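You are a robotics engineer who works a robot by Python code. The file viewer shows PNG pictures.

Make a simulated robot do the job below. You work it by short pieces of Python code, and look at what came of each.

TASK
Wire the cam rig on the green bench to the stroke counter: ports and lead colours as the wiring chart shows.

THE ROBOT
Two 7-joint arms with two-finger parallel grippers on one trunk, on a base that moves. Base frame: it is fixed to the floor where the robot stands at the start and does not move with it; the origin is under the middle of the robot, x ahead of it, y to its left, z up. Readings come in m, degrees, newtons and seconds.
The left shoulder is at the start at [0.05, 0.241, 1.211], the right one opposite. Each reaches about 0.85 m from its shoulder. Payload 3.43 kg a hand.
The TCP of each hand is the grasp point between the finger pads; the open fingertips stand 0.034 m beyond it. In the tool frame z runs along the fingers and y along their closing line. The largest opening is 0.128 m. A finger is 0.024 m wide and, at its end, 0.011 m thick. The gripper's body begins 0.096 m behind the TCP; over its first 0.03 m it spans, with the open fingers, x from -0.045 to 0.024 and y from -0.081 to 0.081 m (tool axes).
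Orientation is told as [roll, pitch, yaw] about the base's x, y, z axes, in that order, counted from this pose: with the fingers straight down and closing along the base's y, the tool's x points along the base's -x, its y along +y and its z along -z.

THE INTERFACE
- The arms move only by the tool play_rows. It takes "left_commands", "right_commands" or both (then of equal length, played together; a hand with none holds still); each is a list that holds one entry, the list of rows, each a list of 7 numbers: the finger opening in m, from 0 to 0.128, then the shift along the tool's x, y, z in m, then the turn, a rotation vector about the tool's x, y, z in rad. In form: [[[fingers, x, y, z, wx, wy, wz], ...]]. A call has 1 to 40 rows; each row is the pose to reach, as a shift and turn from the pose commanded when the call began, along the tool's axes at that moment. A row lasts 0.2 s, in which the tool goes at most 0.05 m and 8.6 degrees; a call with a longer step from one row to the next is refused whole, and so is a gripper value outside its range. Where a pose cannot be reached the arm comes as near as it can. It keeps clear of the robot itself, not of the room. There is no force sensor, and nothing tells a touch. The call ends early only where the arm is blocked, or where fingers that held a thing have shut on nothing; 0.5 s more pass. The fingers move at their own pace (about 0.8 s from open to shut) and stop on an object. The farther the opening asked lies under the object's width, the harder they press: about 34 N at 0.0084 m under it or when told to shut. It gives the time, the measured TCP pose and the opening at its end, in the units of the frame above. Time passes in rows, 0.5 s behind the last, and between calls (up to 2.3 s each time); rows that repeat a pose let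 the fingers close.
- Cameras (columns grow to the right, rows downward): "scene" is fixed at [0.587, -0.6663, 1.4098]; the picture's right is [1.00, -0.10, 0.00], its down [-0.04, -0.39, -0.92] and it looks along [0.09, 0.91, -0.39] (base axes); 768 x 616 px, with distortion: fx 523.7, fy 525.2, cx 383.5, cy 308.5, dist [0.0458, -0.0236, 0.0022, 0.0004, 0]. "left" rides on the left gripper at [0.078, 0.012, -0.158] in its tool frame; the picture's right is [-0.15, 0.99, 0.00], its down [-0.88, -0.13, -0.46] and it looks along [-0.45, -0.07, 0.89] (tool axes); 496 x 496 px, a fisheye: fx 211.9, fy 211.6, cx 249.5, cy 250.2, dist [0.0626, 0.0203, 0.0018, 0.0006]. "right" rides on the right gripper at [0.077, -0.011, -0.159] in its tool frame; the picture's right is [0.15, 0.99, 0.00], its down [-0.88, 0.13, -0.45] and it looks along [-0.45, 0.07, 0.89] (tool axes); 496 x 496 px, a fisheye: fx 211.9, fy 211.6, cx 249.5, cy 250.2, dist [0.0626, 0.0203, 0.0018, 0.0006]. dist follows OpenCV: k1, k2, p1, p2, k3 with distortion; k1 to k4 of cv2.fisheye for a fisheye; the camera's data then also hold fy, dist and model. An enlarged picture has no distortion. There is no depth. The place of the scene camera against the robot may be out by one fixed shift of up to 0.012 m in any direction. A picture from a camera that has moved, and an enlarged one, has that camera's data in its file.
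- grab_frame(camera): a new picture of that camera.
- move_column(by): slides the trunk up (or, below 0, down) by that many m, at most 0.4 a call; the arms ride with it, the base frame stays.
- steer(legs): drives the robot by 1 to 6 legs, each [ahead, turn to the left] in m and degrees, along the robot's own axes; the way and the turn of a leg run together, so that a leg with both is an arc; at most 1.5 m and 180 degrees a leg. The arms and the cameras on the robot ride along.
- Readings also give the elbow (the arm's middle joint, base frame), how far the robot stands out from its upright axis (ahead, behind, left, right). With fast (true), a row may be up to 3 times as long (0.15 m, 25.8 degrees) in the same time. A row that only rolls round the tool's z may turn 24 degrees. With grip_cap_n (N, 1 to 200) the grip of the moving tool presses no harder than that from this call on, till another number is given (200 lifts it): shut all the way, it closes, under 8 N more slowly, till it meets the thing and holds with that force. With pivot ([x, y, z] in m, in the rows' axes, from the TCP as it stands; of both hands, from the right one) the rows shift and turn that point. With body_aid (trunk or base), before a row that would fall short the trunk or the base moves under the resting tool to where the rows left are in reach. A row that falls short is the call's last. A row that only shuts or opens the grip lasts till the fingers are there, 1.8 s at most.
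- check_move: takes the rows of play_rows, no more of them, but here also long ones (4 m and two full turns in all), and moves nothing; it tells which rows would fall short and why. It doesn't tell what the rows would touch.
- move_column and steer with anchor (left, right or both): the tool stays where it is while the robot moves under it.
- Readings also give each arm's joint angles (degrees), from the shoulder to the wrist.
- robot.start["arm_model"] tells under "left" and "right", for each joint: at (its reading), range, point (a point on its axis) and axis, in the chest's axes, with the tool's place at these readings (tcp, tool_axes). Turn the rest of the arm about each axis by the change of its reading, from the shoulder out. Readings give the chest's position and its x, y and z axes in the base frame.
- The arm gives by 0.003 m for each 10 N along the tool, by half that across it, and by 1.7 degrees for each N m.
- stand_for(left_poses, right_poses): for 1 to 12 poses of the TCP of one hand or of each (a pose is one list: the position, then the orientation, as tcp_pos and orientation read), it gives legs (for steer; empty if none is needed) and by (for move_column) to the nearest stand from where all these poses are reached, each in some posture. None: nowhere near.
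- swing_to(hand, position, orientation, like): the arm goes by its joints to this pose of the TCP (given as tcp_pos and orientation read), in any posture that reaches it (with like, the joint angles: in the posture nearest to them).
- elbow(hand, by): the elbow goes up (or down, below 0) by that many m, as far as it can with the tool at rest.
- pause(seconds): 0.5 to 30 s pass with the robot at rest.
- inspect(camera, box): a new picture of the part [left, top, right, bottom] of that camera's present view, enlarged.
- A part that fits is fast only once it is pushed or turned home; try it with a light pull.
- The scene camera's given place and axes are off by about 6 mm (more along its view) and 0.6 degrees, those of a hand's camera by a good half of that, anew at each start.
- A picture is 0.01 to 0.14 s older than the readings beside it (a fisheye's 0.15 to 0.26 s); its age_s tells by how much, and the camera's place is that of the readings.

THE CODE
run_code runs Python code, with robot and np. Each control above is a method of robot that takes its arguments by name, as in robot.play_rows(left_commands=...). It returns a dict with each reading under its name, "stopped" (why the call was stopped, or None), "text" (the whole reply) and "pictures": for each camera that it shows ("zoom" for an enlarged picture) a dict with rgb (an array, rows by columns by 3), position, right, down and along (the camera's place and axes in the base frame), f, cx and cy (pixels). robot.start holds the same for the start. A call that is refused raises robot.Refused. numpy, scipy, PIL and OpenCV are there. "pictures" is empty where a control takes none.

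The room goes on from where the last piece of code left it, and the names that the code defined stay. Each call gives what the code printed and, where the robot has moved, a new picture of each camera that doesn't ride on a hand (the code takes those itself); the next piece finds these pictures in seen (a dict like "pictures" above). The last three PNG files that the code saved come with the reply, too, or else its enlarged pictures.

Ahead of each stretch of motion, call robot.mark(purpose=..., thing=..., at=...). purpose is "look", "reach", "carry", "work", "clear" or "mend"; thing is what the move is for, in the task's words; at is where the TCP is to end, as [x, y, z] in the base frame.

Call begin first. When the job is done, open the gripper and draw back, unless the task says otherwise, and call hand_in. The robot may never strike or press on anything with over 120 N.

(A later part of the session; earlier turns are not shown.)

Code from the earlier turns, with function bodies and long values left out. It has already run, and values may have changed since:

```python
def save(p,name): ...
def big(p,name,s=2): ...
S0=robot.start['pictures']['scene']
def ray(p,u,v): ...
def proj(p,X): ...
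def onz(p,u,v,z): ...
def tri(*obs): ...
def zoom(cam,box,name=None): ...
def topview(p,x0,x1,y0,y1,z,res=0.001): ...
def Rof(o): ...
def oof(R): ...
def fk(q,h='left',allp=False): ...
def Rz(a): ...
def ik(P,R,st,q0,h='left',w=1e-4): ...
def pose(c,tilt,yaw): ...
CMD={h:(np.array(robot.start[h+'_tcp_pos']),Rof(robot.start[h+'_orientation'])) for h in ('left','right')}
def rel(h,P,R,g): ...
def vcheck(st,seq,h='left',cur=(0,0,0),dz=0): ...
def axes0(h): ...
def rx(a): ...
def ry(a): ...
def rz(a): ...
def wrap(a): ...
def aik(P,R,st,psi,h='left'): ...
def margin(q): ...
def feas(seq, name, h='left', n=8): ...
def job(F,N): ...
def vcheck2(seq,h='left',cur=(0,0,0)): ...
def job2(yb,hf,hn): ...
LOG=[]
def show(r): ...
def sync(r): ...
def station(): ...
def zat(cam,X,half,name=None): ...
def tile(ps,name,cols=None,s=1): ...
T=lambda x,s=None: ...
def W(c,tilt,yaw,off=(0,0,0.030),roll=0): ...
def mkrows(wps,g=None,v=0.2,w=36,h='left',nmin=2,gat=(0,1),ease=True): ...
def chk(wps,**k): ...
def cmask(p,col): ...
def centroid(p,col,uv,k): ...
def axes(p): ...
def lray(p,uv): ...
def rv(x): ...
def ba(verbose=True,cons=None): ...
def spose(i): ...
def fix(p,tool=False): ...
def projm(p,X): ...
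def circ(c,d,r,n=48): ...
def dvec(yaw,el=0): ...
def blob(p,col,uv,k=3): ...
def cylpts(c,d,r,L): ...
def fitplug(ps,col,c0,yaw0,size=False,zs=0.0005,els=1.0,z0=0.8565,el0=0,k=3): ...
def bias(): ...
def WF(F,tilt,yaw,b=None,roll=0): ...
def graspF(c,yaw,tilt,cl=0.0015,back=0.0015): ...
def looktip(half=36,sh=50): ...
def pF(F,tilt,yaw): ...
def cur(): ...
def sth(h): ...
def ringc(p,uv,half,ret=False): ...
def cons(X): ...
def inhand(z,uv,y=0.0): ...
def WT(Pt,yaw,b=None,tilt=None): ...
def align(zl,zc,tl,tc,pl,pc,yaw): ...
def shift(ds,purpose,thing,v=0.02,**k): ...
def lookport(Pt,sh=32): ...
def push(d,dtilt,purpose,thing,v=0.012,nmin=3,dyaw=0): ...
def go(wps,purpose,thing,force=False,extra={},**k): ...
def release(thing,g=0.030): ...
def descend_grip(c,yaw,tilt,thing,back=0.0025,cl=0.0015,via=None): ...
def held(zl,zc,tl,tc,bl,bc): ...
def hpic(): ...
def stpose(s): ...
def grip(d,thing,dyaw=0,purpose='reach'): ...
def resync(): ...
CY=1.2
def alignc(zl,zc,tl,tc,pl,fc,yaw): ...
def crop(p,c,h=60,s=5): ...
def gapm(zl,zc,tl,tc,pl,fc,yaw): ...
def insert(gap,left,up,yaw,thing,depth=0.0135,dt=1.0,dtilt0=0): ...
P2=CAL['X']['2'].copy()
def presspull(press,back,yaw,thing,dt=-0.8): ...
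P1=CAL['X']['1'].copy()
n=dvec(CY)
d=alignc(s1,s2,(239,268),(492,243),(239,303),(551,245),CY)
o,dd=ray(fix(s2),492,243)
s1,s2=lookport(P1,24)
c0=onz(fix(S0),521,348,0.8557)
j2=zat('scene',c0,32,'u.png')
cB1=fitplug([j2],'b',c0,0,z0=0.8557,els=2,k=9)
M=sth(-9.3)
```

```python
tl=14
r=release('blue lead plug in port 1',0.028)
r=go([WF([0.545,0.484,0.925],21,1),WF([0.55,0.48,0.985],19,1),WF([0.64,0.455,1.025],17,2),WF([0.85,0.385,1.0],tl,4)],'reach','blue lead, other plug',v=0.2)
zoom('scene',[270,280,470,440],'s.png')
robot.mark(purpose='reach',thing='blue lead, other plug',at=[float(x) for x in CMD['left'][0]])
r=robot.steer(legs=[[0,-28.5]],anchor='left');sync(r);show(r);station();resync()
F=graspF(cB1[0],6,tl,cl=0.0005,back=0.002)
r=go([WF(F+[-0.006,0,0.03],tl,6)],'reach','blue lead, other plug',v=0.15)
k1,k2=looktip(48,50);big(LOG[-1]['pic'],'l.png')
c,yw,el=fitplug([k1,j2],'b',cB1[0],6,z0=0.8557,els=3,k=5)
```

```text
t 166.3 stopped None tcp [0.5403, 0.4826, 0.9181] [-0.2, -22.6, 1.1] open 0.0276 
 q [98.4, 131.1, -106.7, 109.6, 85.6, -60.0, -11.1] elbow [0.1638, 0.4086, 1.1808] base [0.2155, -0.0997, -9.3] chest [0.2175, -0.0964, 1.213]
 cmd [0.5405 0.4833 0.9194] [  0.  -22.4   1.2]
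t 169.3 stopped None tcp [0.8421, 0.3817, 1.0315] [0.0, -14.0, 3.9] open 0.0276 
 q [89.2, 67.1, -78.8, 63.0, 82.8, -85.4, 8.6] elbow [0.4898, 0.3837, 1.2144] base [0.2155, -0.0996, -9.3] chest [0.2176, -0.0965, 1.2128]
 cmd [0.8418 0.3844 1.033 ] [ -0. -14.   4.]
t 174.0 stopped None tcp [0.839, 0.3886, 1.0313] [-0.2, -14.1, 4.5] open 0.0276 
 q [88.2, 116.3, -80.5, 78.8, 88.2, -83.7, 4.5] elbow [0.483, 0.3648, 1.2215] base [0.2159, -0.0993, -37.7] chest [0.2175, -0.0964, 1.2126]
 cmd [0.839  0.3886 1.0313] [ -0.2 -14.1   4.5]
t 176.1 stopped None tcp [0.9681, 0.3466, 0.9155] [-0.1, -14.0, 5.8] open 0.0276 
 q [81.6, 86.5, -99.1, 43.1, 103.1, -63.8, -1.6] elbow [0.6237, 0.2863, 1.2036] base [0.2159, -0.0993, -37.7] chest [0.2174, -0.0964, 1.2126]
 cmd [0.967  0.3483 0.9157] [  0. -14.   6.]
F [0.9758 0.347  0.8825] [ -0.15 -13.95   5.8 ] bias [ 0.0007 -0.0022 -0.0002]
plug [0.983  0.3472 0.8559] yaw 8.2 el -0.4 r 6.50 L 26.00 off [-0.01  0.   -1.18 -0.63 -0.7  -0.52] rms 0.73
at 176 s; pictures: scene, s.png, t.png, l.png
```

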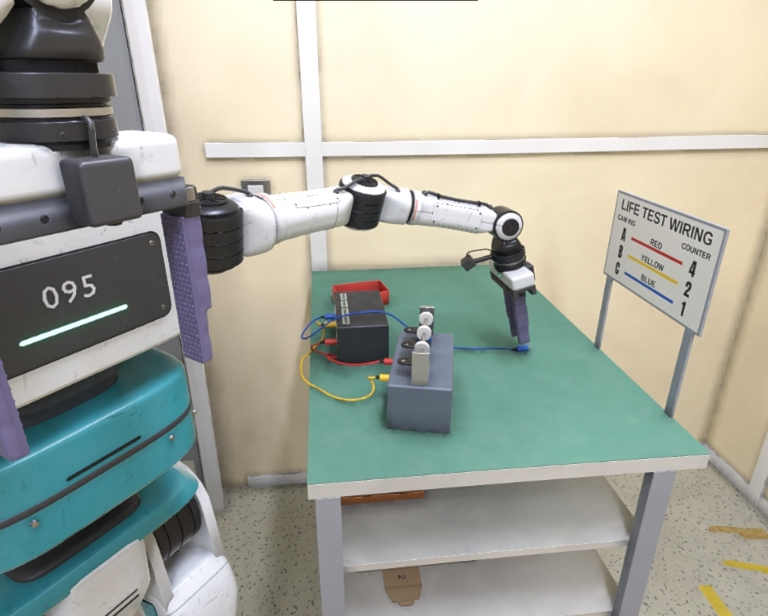

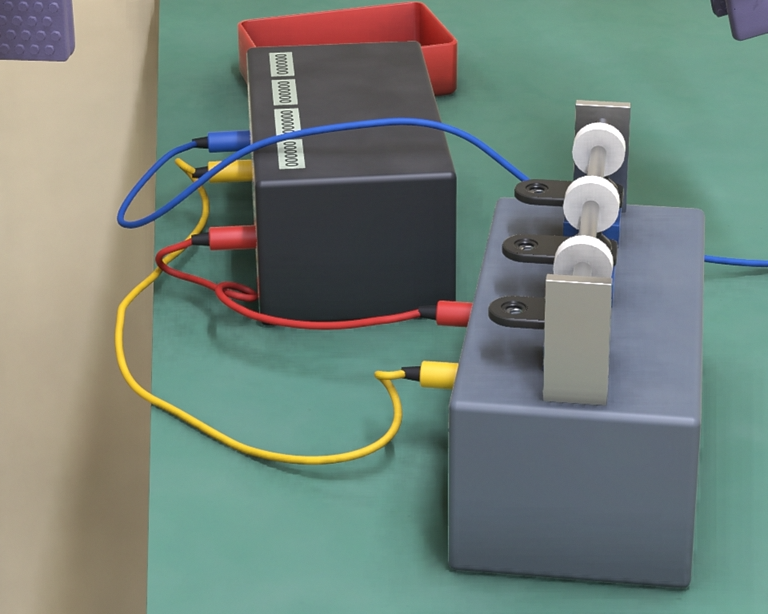

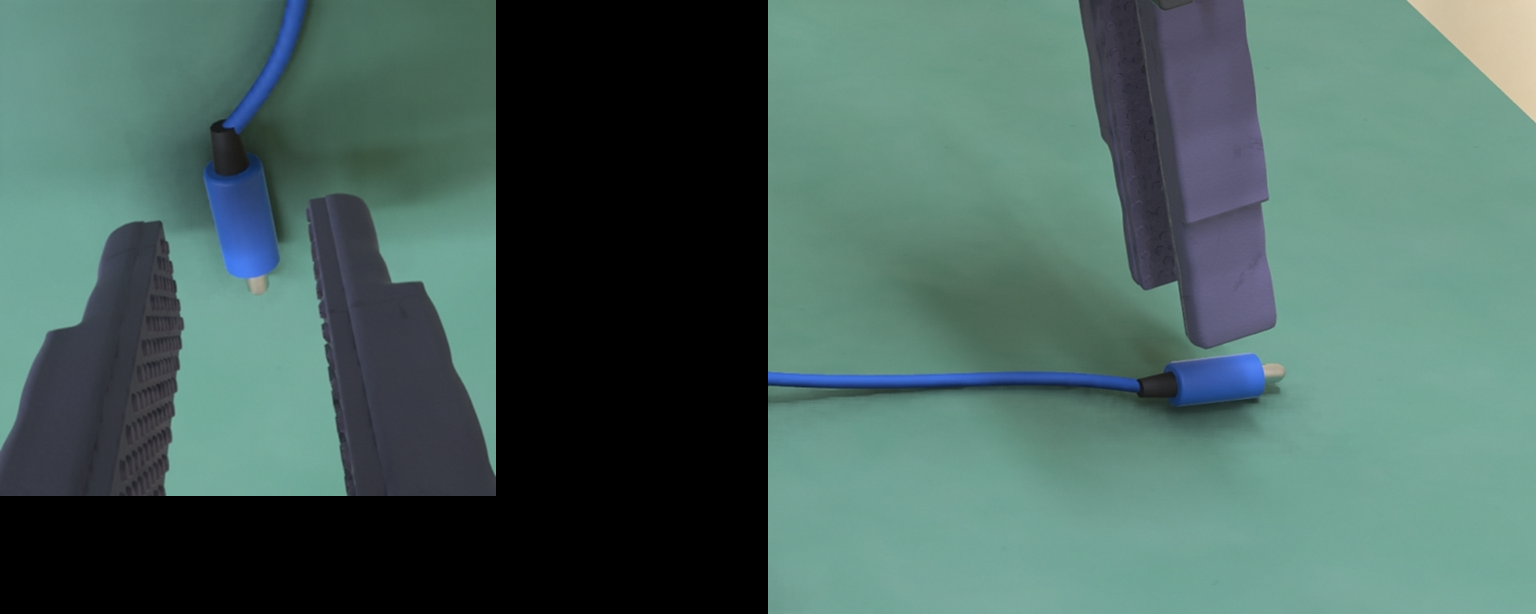

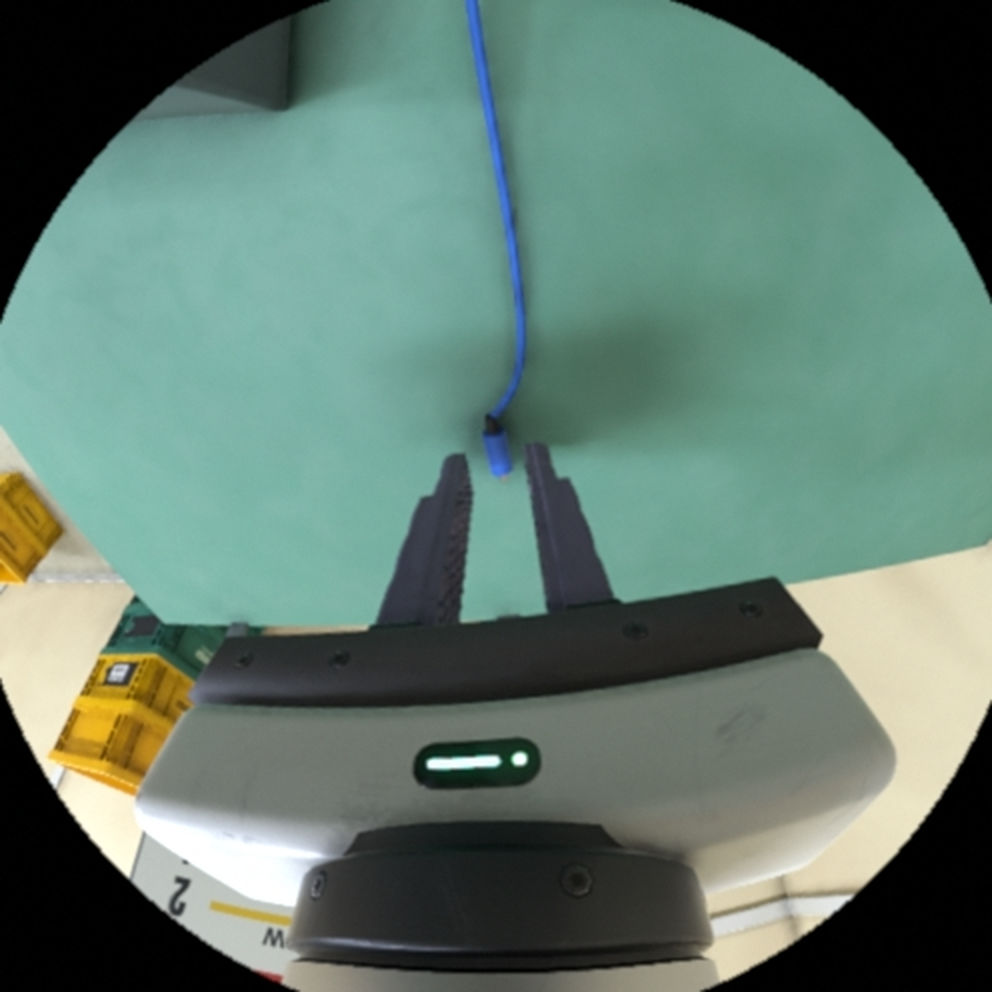

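```python
r=descend_grip(c,7.5,tl,'blue lead, other plug',back=0.002,cl=0.0004)
assert 0.0105<r['left_opening']<0.0125
for e in ([0.845,0.365,1.21],[0.86,0.365,1.18],[0.885,0.36,1.15]):
    wp=[WF([0.965,0.35,0.95],tl,6),WF([0.925,0.358,1.09],tl,3),WF(e,tl,0)];t=chk(wp,v=0.14);print(e,t)
    if 'every' in t[1]: break
r=go(wp,'carry','blue lead, other plug',v=0.14)
m3,m4=looktip(30,32);big(LOG[-1]['pic'],'l.png');zoom('scene',[270,170,570,410],'s.png')
```

```text
t 178.0 stopped None tcp [0.9729, 0.3482, 0.8861] [-0.1, -14.0, 7.6] open 0.0117 
 q [75.5, 82.9, -100.9, 38.0, 110.1, -59.5, -2.8] elbow [0.6342, 0.272, 1.1946] base [0.2159, -0.0993, -37.7] chest [0.2175, -0.0964, 1.2126]
 cmd [0.9722 0.348  0.8858] [  0.  -14.    7.5]
F wanted [0.9811 0.3469 0.8526]
[0.845, 0.365, 1.21] (16, 'every row is in reach')
t 182.8 stopped None tcp [0.8354, 0.3653, 1.2457] [0.1, -14.1, 0.1] open 0.0117 
 q [47.1, 106.9, -9.5, 60.9, 81.3, -115.2, -2.9] elbow [0.547, 0.3326, 1.2857] base [0.2159, -0.0993, -37.7] chest [0.2175, -0.0964, 1.2125]
 cmd [0.8368 0.365  1.243 ] [  0. -14.   0.]
F [0.844  0.3644 1.2126] [  0.13 -14.11   0.1 ] bias [-0.001  -0.0006  0.0026]
at 183 s; pictures: scene, t.png, l.png, s.png
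```

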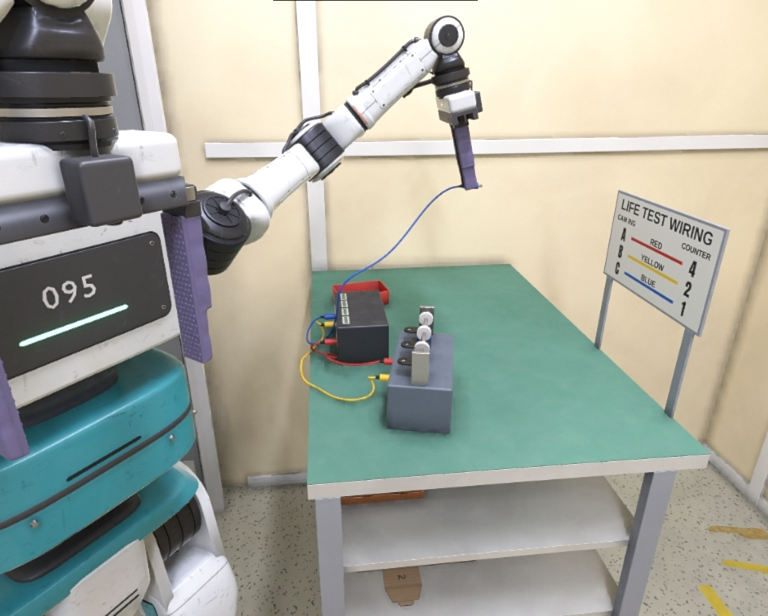

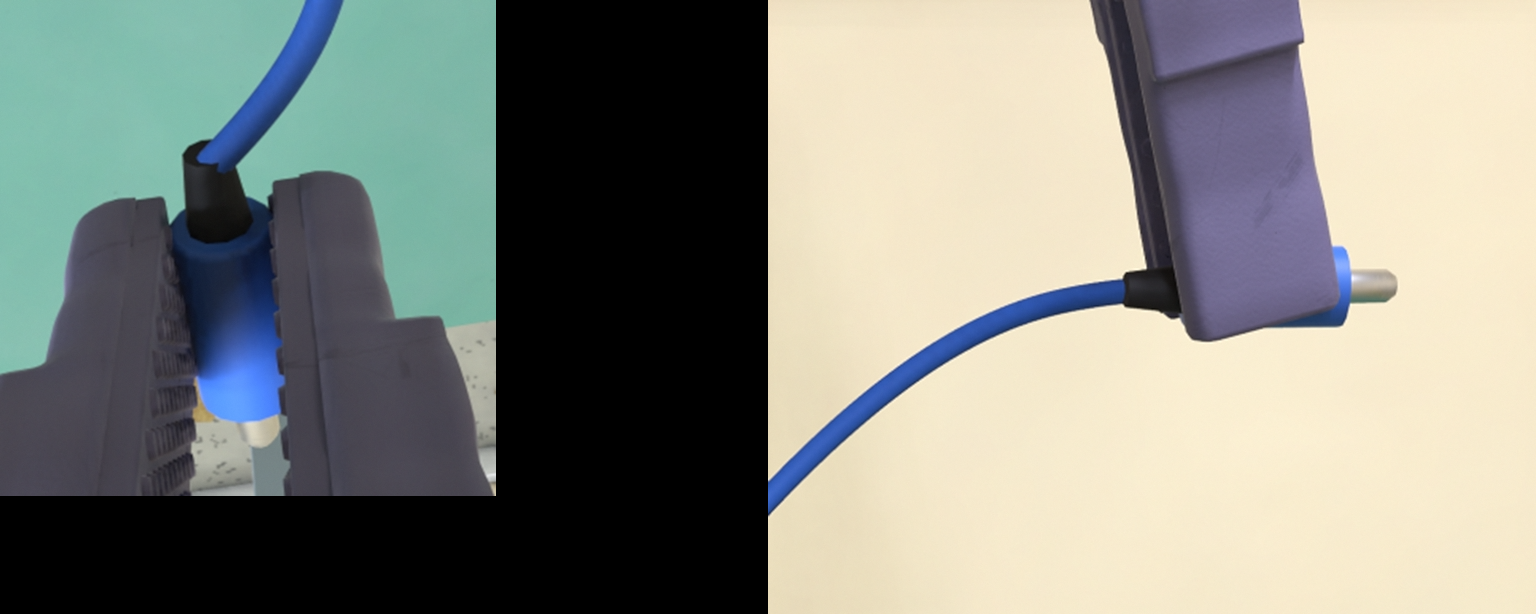

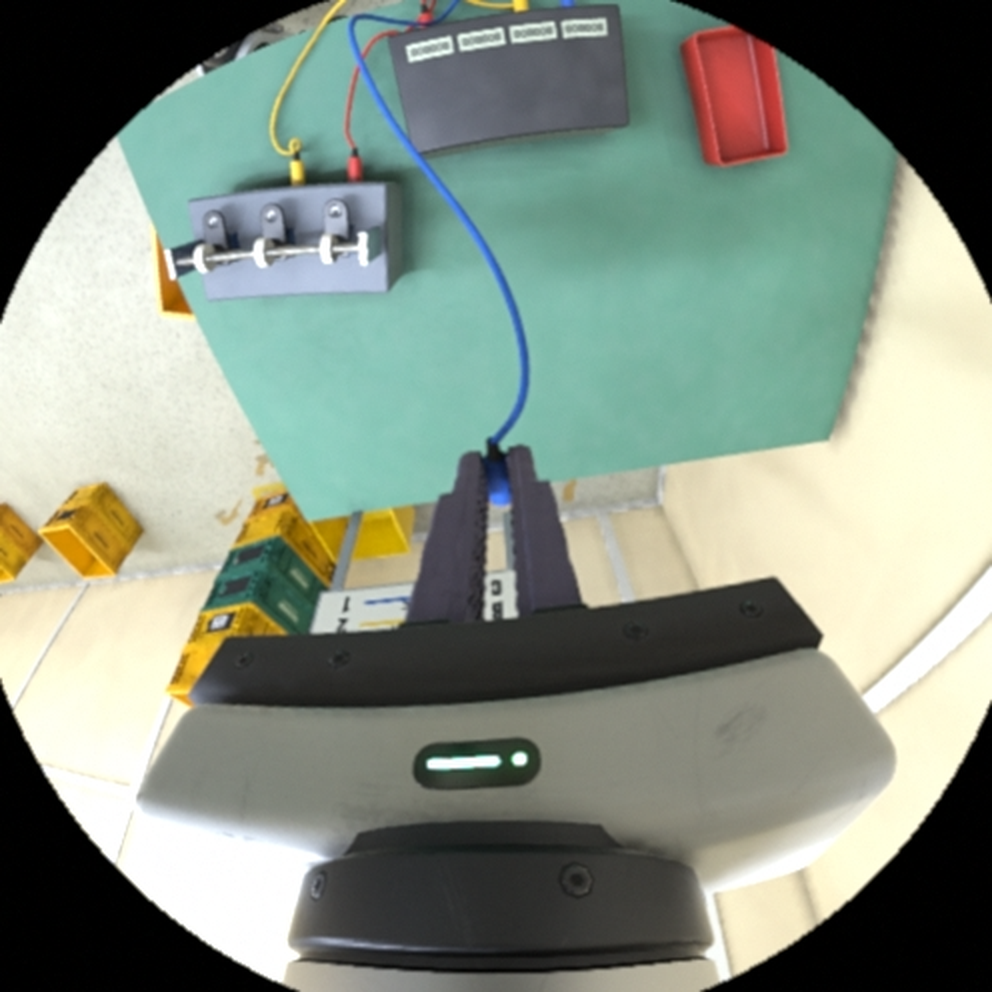

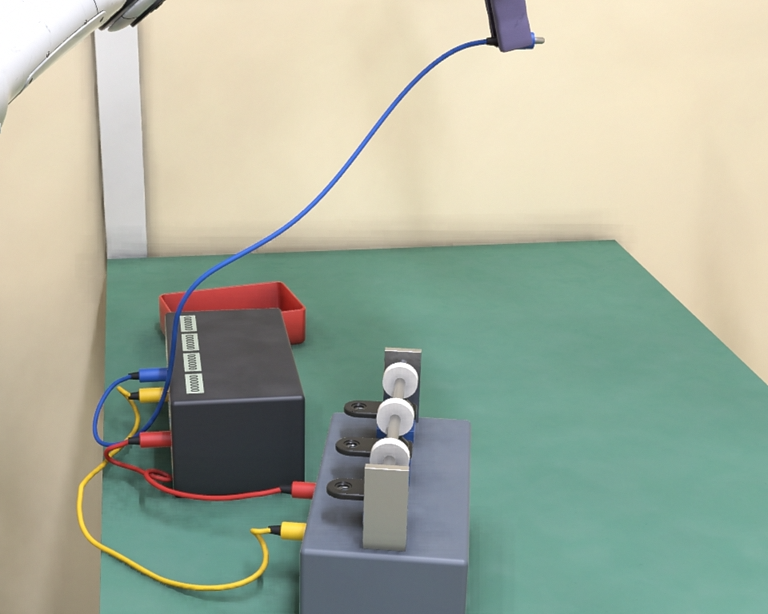

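```python
TIP,TILT=held(m3,m4,(261,438),(627,285),(204,155),(359,291))
ok=None
for hn in (-11,-9,-13):
    N=sth(hn)
    seq=[('',pF([0.845,0.365,1.21],tl,0),N),('',pF([0.69,0.28,1.19],tl,-4),N),('',pF([0.625,0.16,1.06],tl,-12),N),('',pF([0.625,0.142,0.95],tl,-12.5),N),('C',pF([0.632,0.139,0.889],tl,-12.5),N),('',pF([0.665,0.133,0.889],tl+1,-12.5),N)]
    t=vcheck2(seq,cur=cur());print(hn,t)
    if ok is None and 'every' in t: ok=hn
assert ok is not None
robot.mark(purpose='carry',thing='blue lead, other plug',at=[float(x) for x in CMD['left'][0]])
r=robot.steer(legs=[[0,ok-cur()[2]]],anchor='left');sync(r);show(r);station();resync()
wp=[WF([0.69,0.28,1.19],tl,-4),WF([0.625,0.16,1.06],tl,-12),WF([0.625,0.142,0.95],tl,-12.5)]
print(chk(wp+[WF([0.632,0.139,0.889],tl,-12.5),WF([0.665,0.133,0.889],tl+1,-12.5)],v=0.13))
r=go(wp,'carry','blue lead, other plug',v=0.13)
m3,m4=looktip(30,32);big(LOG[-1]['pic'],'l.png');zoom('scene',[250,270,490,462],'s.png')
```

```text
tip [-0.0249  0.0001  0.0379] [0.0001, 0.0001] boot [ 0.0186 -0.0005  0.027 ] [0.0001, 0.0001] len 0.0449 tilt needed 14.0 yaw 0.7
-11 every row is in reach
-9 every row is in reach
-13 every row is in reach
t 187.3 stopped None tcp [0.8357, 0.3644, 1.2444] [0.2, -14.0, 0.1] open 0.0117 
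 q [-37.0, 133.4, 33.6, 42.5, 122.9, -92.4, -5.7] elbow [0.4951, 0.3176, 1.3799] base [0.2197, -0.0953, -11.2] chest [0.2175, -0.0965, 1.2125]
 cmd [0.8357 0.3644 1.2444] [  0.2 -14.    0.1]
(24, 'every row is in reach')
t 192.1 stopped None tcp [0.6178, 0.1425, 0.9827] [0.0, -13.9, -12.6] open 0.0117 
 q [-21.9, 109.0, 15.2, 139.1, 83.7, -63.8, 57.3] elbow [0.424, 0.4037, 1.3059] base [0.2197, -0.0953, -11.2] chest [0.2175, -0.0964, 1.2128]
 cmd [0.617  0.1438 0.983 ] [  0.  -14.  -12.5]
F [0.6254 0.1401 0.9502] [ -0.03 -13.88 -12.59] bias [ 0.0004 -0.0019  0.0002]
at 192 s; pictures: scene, t.png, l.png, s.png
```

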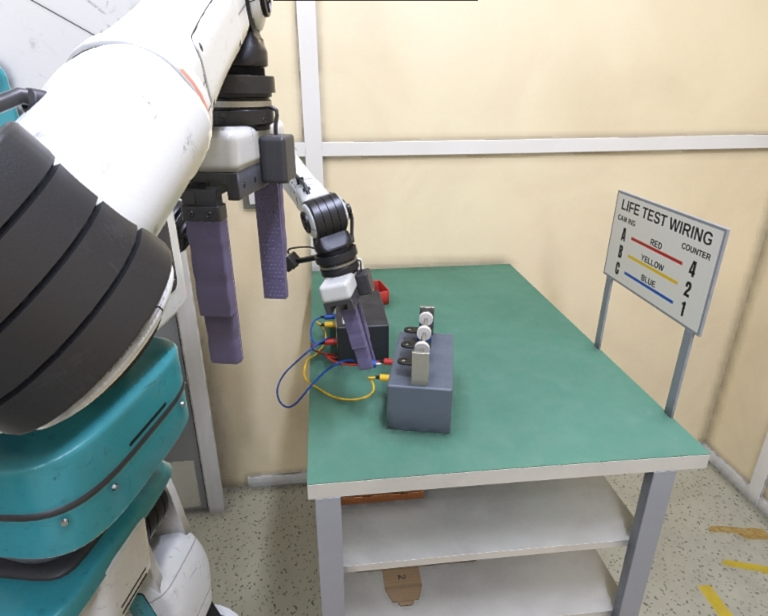

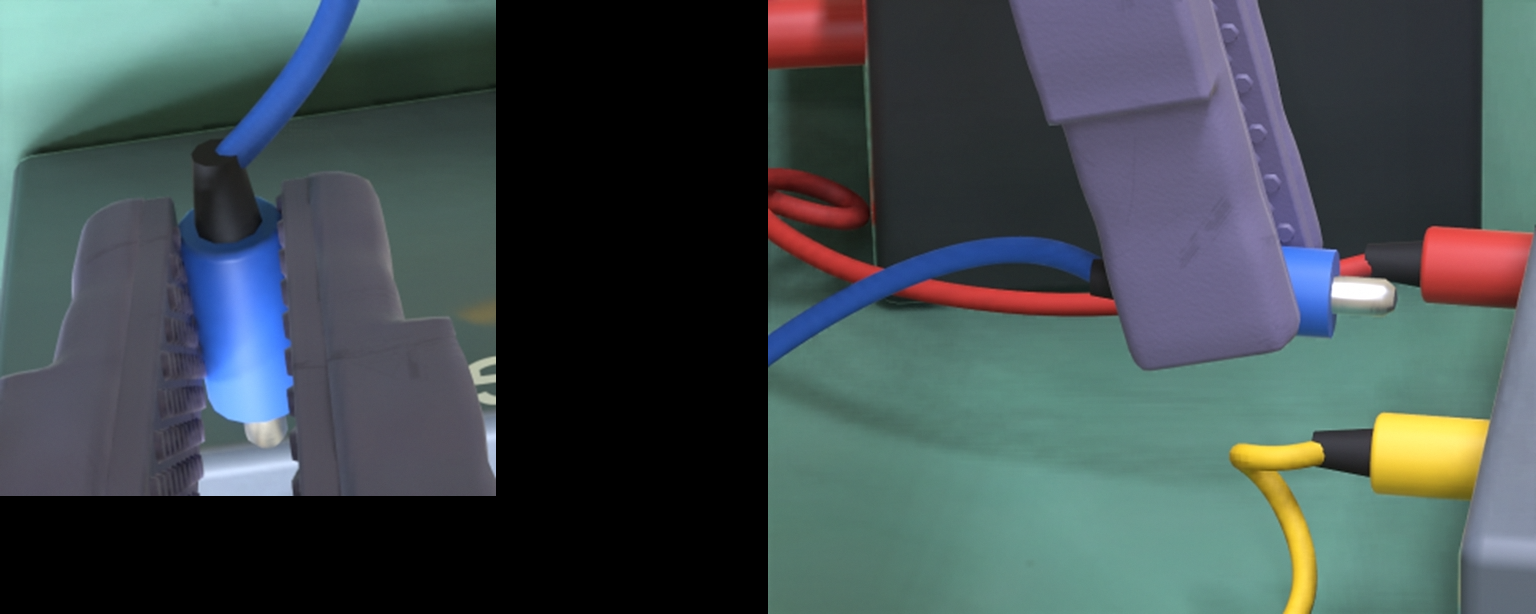

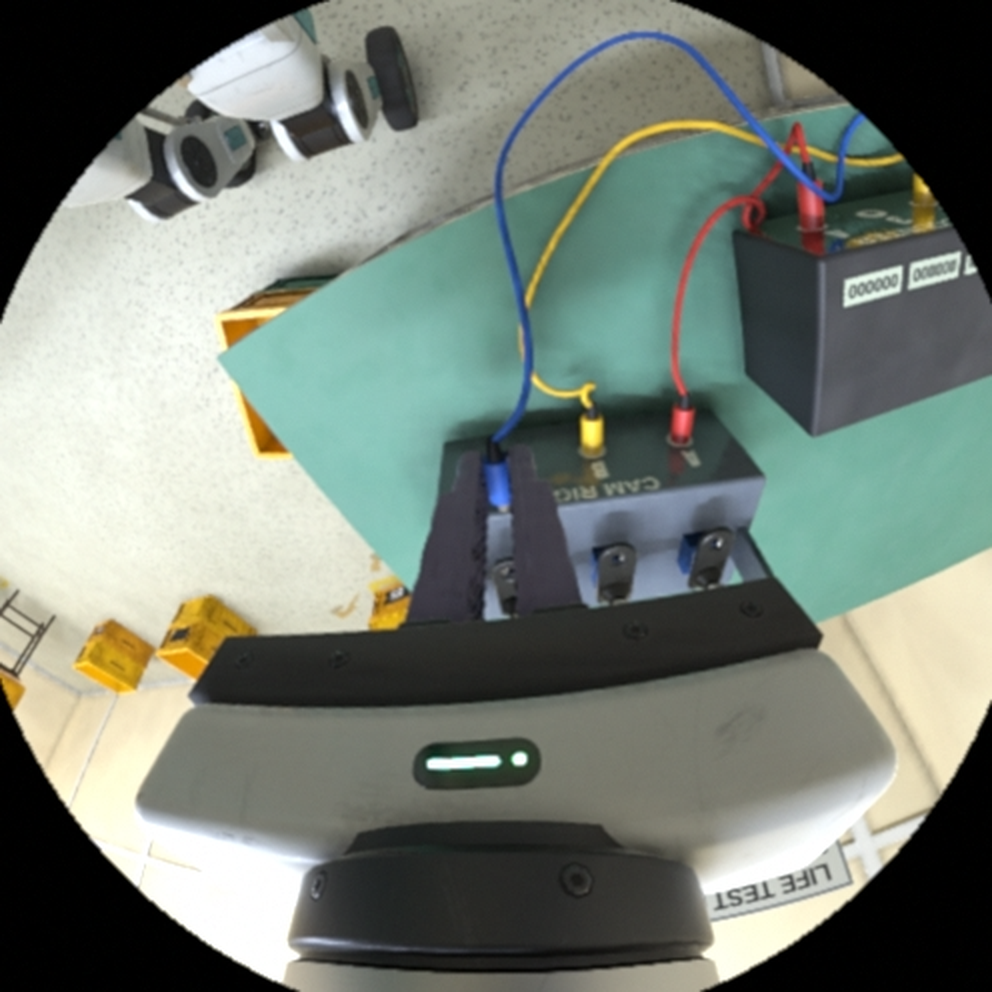

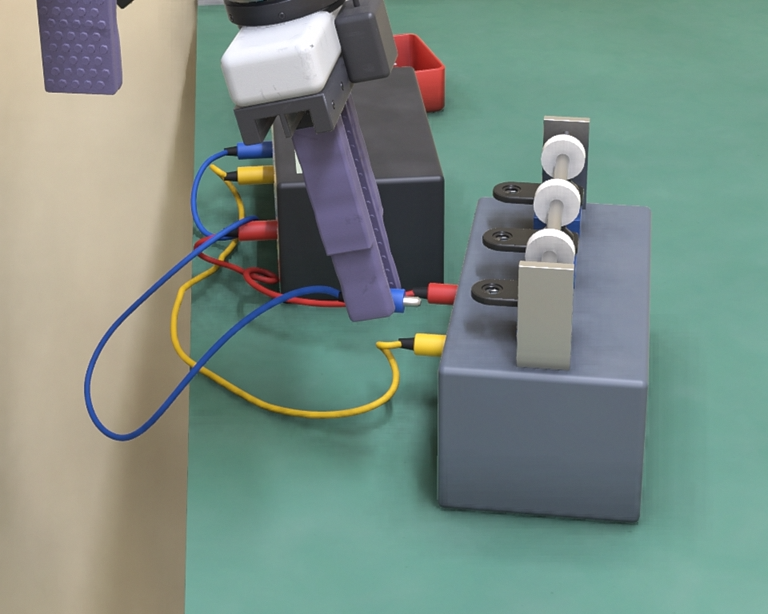

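```python
station()
big(LOG[-1]['pic'],'l.png')
zs=zoom('scene',[300,210,620,466],'s.png')
zr=zoom('left',[220,160,380,320],'z.png');zr['st']=len(LOG)-1;zr['cam']='left'
print(zr['rgb'].shape)
```

```text
(496, 496, 3)
at 192 s; pictures: l.png, s.png, z.png
```

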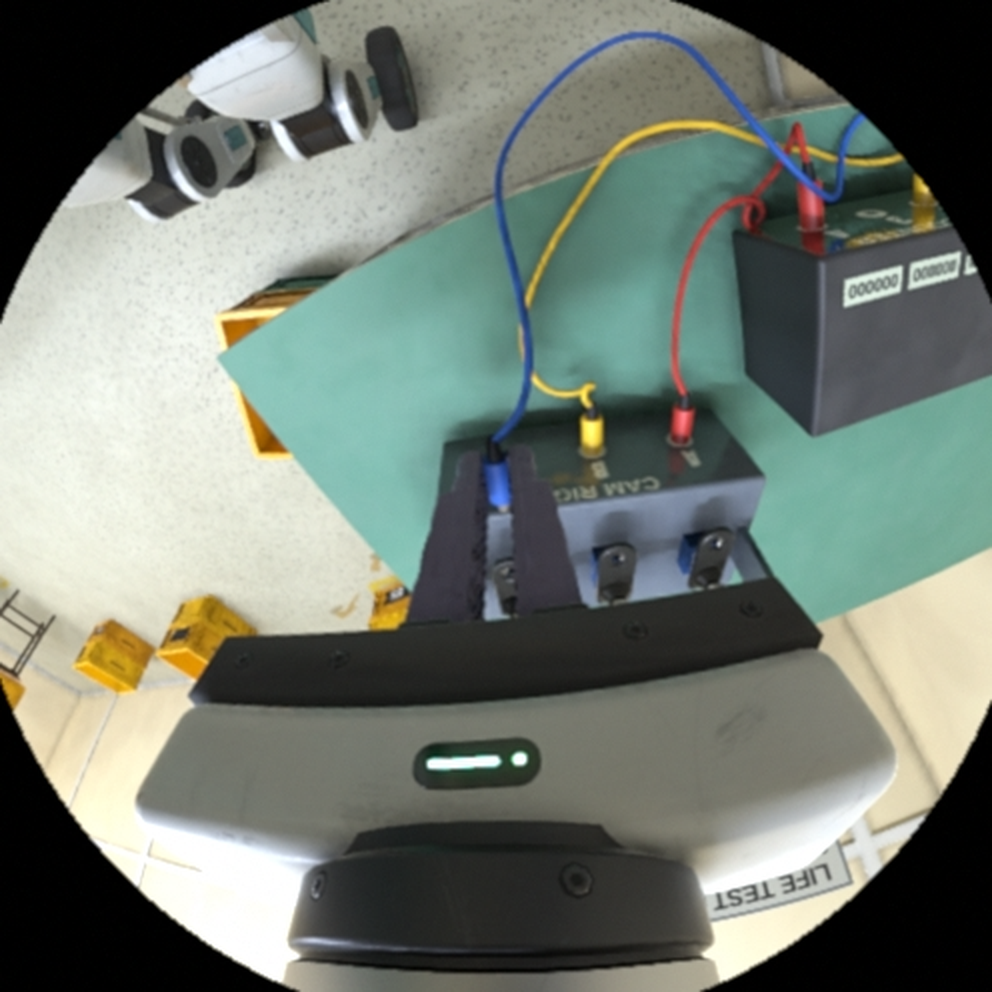

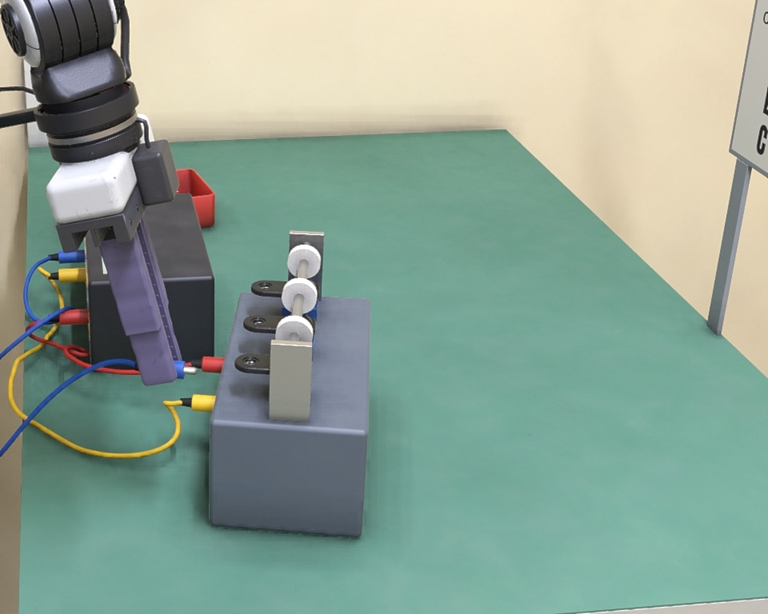

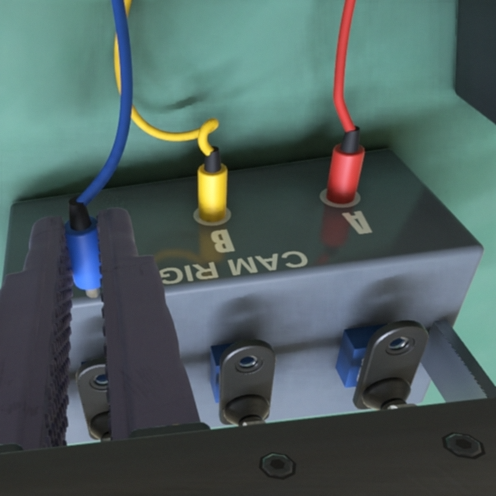

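```python
f=fix(zr)
B_=onz(f,212.3,215,0.8902);A_=onz(f,340.5,197,0.8902)
print(A_,B_,np.linalg.norm(A_-B_),np.degrees(np.arctan2(*(A_-B_)[[1,0]]))-90, 2*B_-A_)
# bottom edge, top edge
e=[onz(f,12,202,0.8493),onz(f,388,148,0.8493)]
print(e,np.degrees(np.arctan2(*(e[1]-e[0])[[1,0]]))-90)
za=zat('left',A_,20);zb=zat('left',B_,20);tile([zb,za],'t.png')
```

```text
[0.6903 0.251  0.8902] [0.6768 0.1904 0.8902] 0.06209239381453674 -12.559329717918317 [0.6633 0.1298 0.8902]
[array([0.6557, 0.0888, 0.8493]), array([0.701 , 0.2902, 0.8493])] -12.669289415919337
at 192 s; pictures: t.png
```

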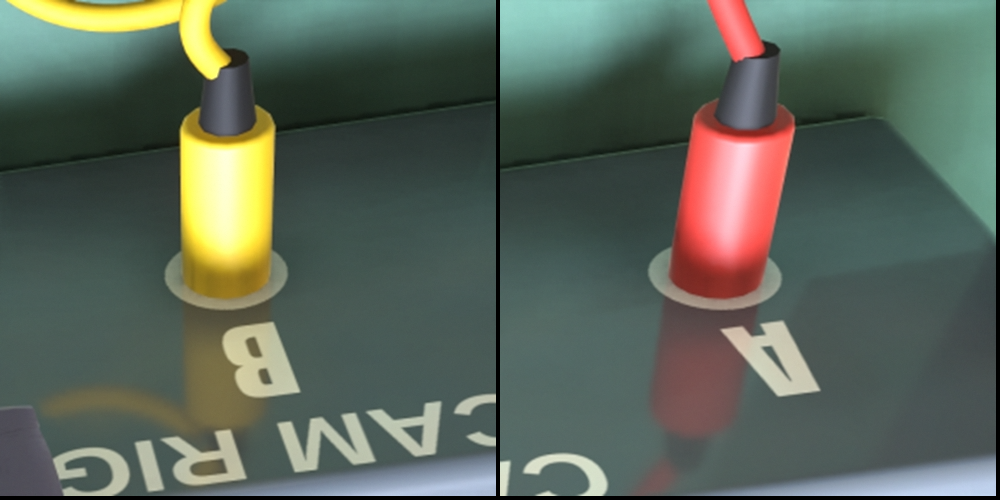

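```python
B_=onz(fix(zb),226.5,274,0.8902);A_=onz(fix(za),215,275.5,0.8902)
yw=np.degrees(np.arctan2(*(A_-B_)[[1,0]]))-90
PC=B_+(B_-A_)
print(A_,B_,np.linalg.norm(A_-B_),yw,PC)
# check with scene
zs['cam']='scene';zs['st']=len(LOG)-1
for X in (A_,B_,PC): print(proj(fix(zs),X))
yw=-12.6
b=bias()[0];print(b)
w=[WT(PC-0.016*dvec(yw)+[0,0,0.02],yw,b),WT(PC-0.014*dvec(yw),yw,b)]
print(T(TIP),w[0][0],w[1][0]); print(chk(w))
zz=zat('scene',B_,25,'z.png');print(proj(fix(zz),B_),proj(fix(zz),A_),proj(fix(zz),PC))
```

```text
[0.6903 0.2508 0.8902] [0.6766 0.1904 0.8902] 0.06191137315258349 -12.726490895892198 [0.663  0.13   0.8902]
[234.0466 366.298 ]
[225.4573 404.905 ]
[215.8365 448.1482]
[ 0.0004 -0.0019  0.0002]
[0.6503 0.1353 0.9519] [0.6143 0.1426 0.9407] [0.6163 0.1422 0.9207]
(4, 'every row is in reach')
[483.2413 264.5635] [537.8468  19.1241] [422.0785 539.4769]
at 192 s; pictures: scene, z.png
```

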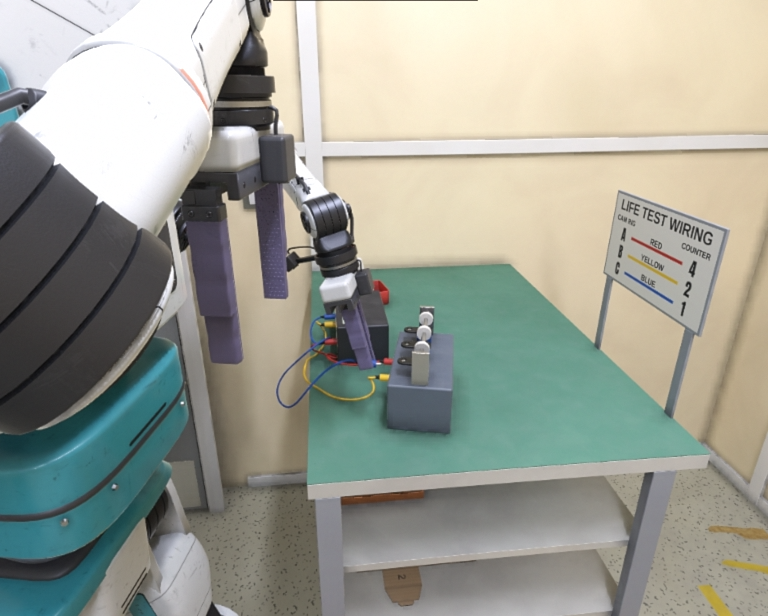

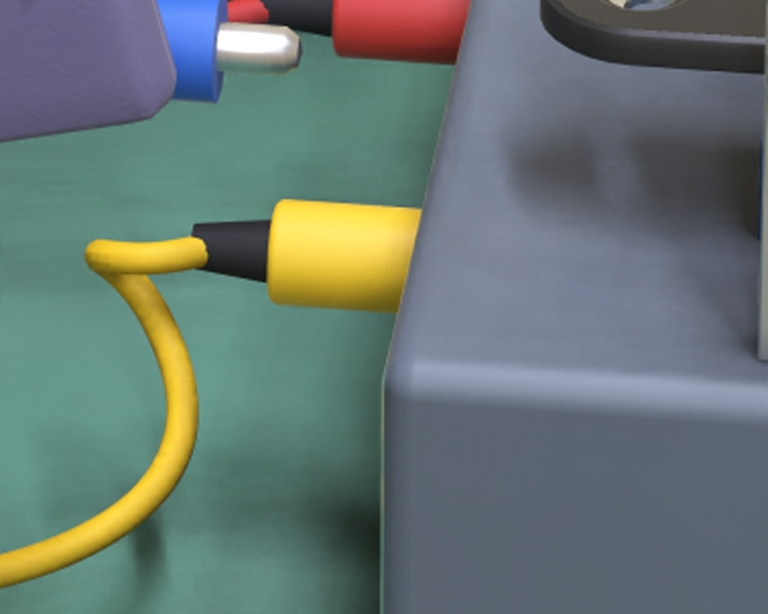

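```python
print(proj(fix(zz),np.array([0.6557,0.0888,0.89])))
go(w,'carry','blue lead plug to cam rig port C',v=0.06)
zl,zc=lookport(PC,24)
```

```text
[394.0361 747.2956]
t 194.0 stopped None tcp [0.6177, 0.1426, 0.9203] [0.0, -13.9, -12.6] open 0.0117 
 q [-37.3, 111.8, 14.9, 137.5, 69.5, -54.2, 65.1] elbow [0.4525, 0.3922, 1.2966] base [0.2197, -0.0953, -11.2] chest [0.2175, -0.0964, 1.2128]
 cmd [0.6163 0.1422 0.9207] [  0.  -14.  -12.6]
tip [0.6504 0.1355 0.8898] tip-port [-12.6211   5.47    -0.3618] tip-cmd [ 1.4775  0.5361 -0.1521] [  0.03 -13.85 -12.53]
at 194 s; pictures: scene, t.png
```

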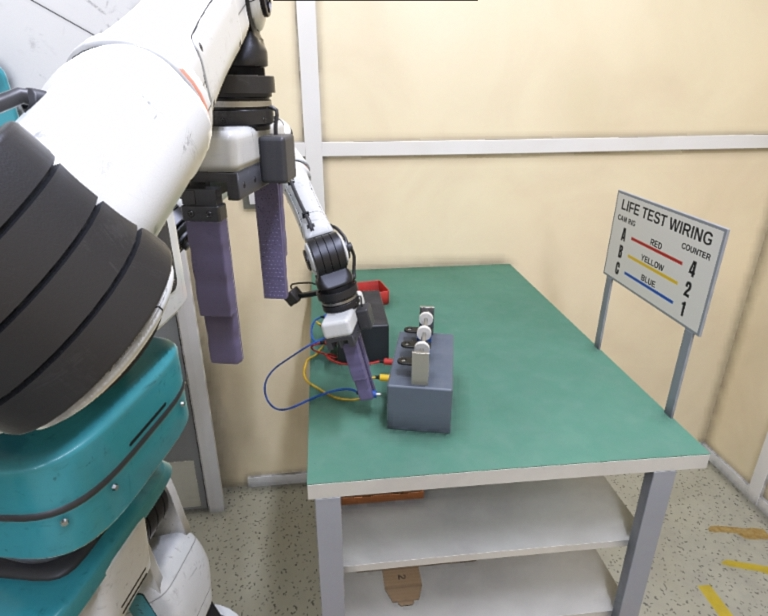

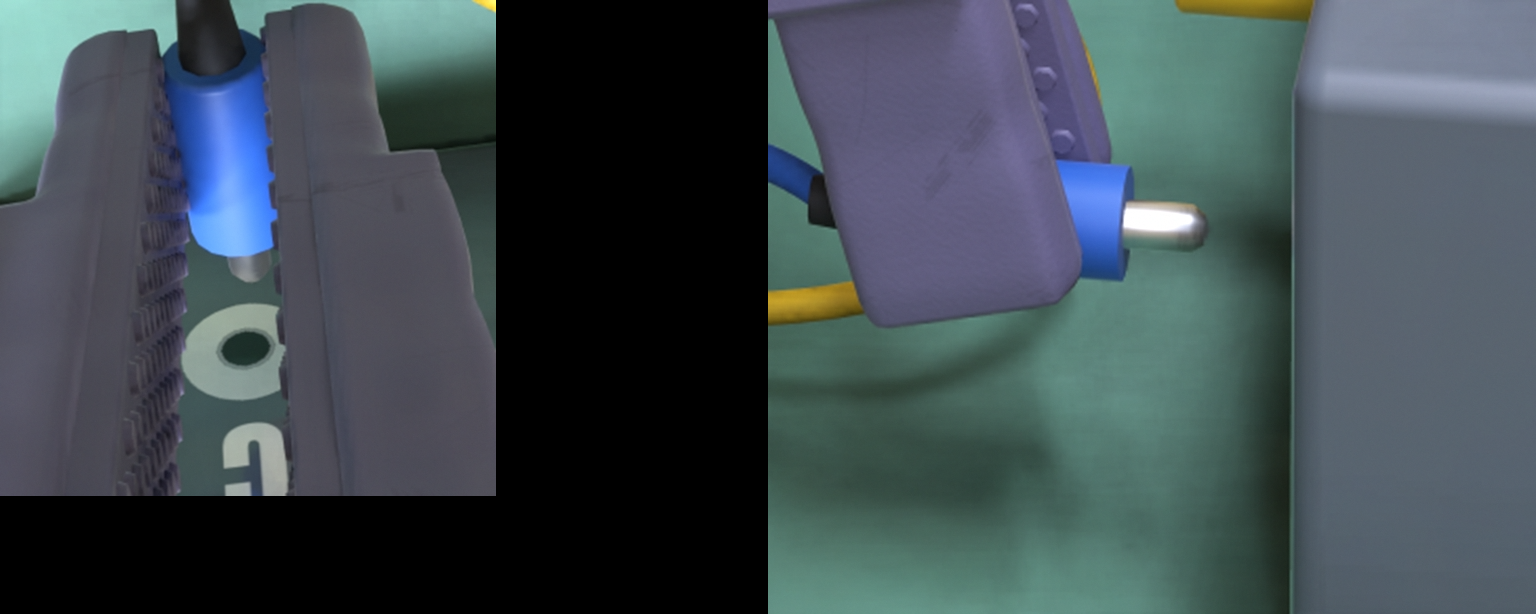

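```python
tp,e=tri((fix(zl),250,271),(fix(zc),1207-768,228))
H=onz(fix(zl),246.5,348.5,0.8902)
P,R=spose(len(LOG)-1)
print(tp,e,R.T@(tp-P),H)
d=H-tp;print('gap',d@dvec(yw),'left',d@dvec(yw+90),'up',d[2])
# the rings A, B from this station, triangulated with the previous station
za2=zat('left',A_,24);zb2=zat('left',B_,24);zp=zat('left',(tp+H)/2,14);tile([zb2,za2,zp],'t.png')
print(proj(fix(zb2),B_),proj(fix(za2),A_))
```

```text
[0.6491 0.1355 0.891 ] [0.0001, 0.0001] [-0.024  -0.0001  0.0364] [0.6628 0.1299 0.8902]
gap 0.014616134257390745 left -0.0024777471554073547 up -0.000837309104323003
[230.9899 266.3645] [214.72   266.3627]
at 194 s; pictures: t.png
```

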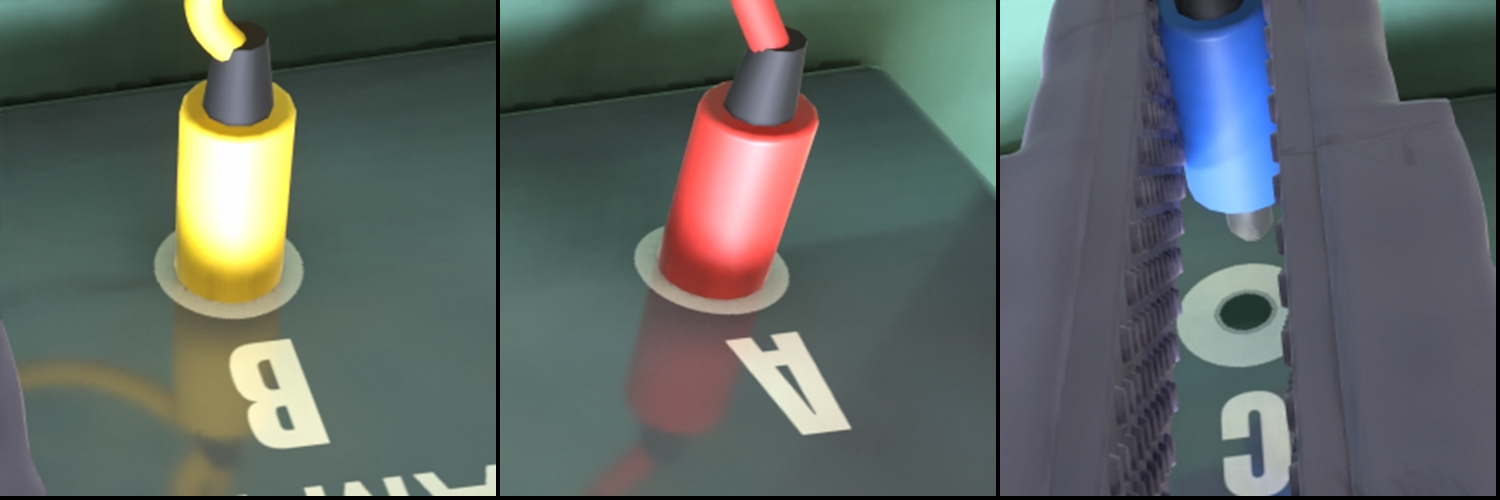

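```python
print(proj(fix(zl,True),TIP),proj(fix(zp,True),TIP),proj(fix(zc,True),TIP))
print(proj(fix(zp),tp),proj(fix(zp),H))
# yellow plug axis in the scene camera as height reference
zy=zat('scene',B_-0.015*dvec(yw),16,'z.png')
for s in (0.008,0.02,0.025,0.035): print(s,proj(fix(zy),B_-s*dvec(yw)))
zq=zat('scene',tp-0.005*dvec(yw),16,'s.png');print(proj(fix(zq),tp))
print(len(LOG),[ (spose(i)[0]-LOG[i]['P']).round(4) for i in range(len(LOG)-4,len(LOG))])
```

```text
[252.9231 272.5603] [253.7523 230.9052] [449.8641 237.654 ]
[251.2224 230.0799] [246.8742 312.2242]
0.008 [533.9005 265.452 ]
0.02 [432.761  258.5372]
0.025 [390.7051 255.6619]
0.035 [306.7442 249.9215]
[520.5176 267.3209]
59 [array([ 0.0007, -0.0008,  0.0003]), array([-0.0003, -0.0006,  0.0005]), array([-0.0003, -0.0006,  0.0005]), array([0.0001, 0.    , 0.0004])]
at 194 s; pictures: z.png, s.png
```

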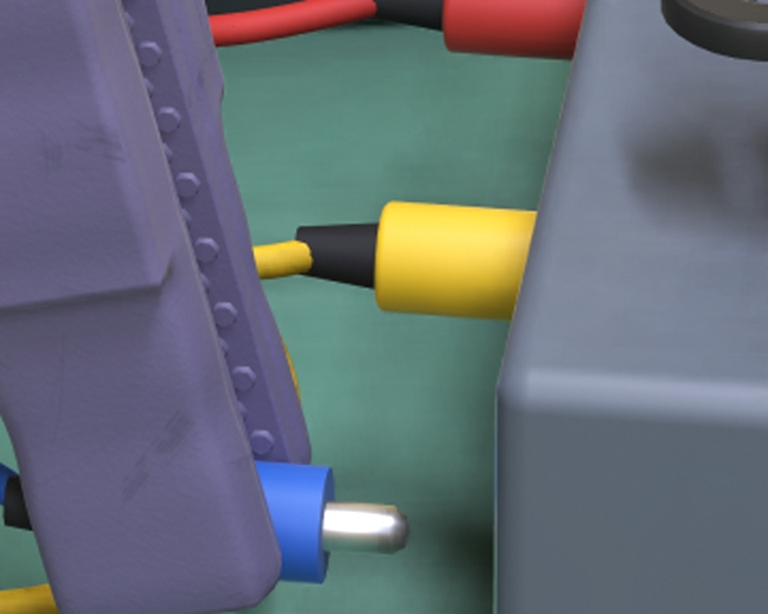

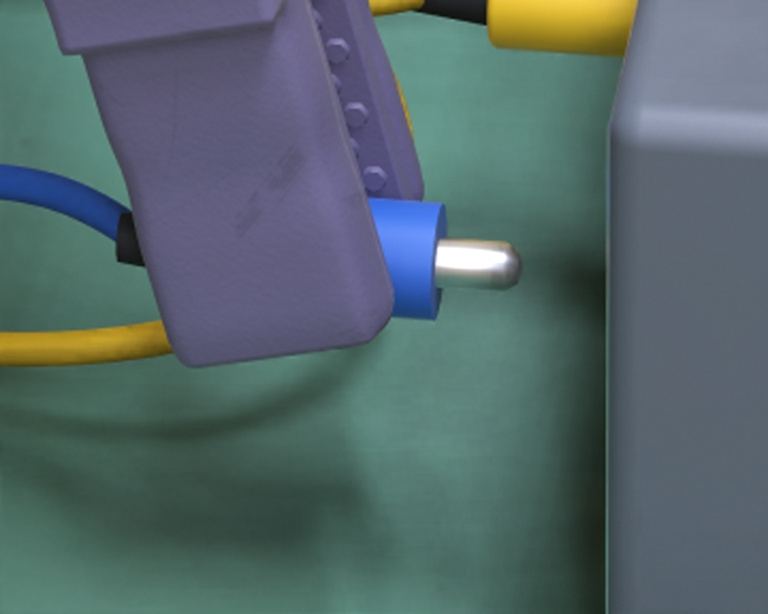

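```python
TIP=R.T@(tp-P)
push(0.0106*dvec(yw)-0.0025*dvec(yw+90)+[0,0,-0.0008],0,'carry','blue lead plug to cam rig port C',v=0.02,nmin=3)
station();zl=zat('left',T(TIP),16);zc=zat('scene',H-0.01*dvec(yw),16);tile([zl,zc],'t.png')
P,R=spose(len(LOG)-1);d=H-(P+R@TIP);print('kin gap',d@dvec(yw),'left',d@dvec(yw+90),'up',d[2])
print(proj(fix(zl),H),proj(fix(zl),P+R@TIP),proj(fix(zc),H),proj(fix(zc),P+R@TIP))
```

```text
t 195.0 stopped None tcp [0.6278, 0.1395, 0.9206] [0.0, -13.9, -12.5] open 0.0117 
 q [-40.0, 114.6, 17.4, 135.5, 70.9, -52.5, 65.5] elbow [0.4649, 0.385, 1.3038] base [0.2197, -0.0953, -11.2] chest [0.2175, -0.0963, 1.2128]
 cmd [0.6261 0.1374 0.9199] [  0.  -14.  -12.6]
kin gap 0.004588049705187416 left -0.0008538079964260342 up -0.0004206366728484179
[231.6359 282.7938] [233.7224 256.9799] [567.6149 263.3779] [527.5122 252.9633]
at 195 s; pictures: scene, t.png
```

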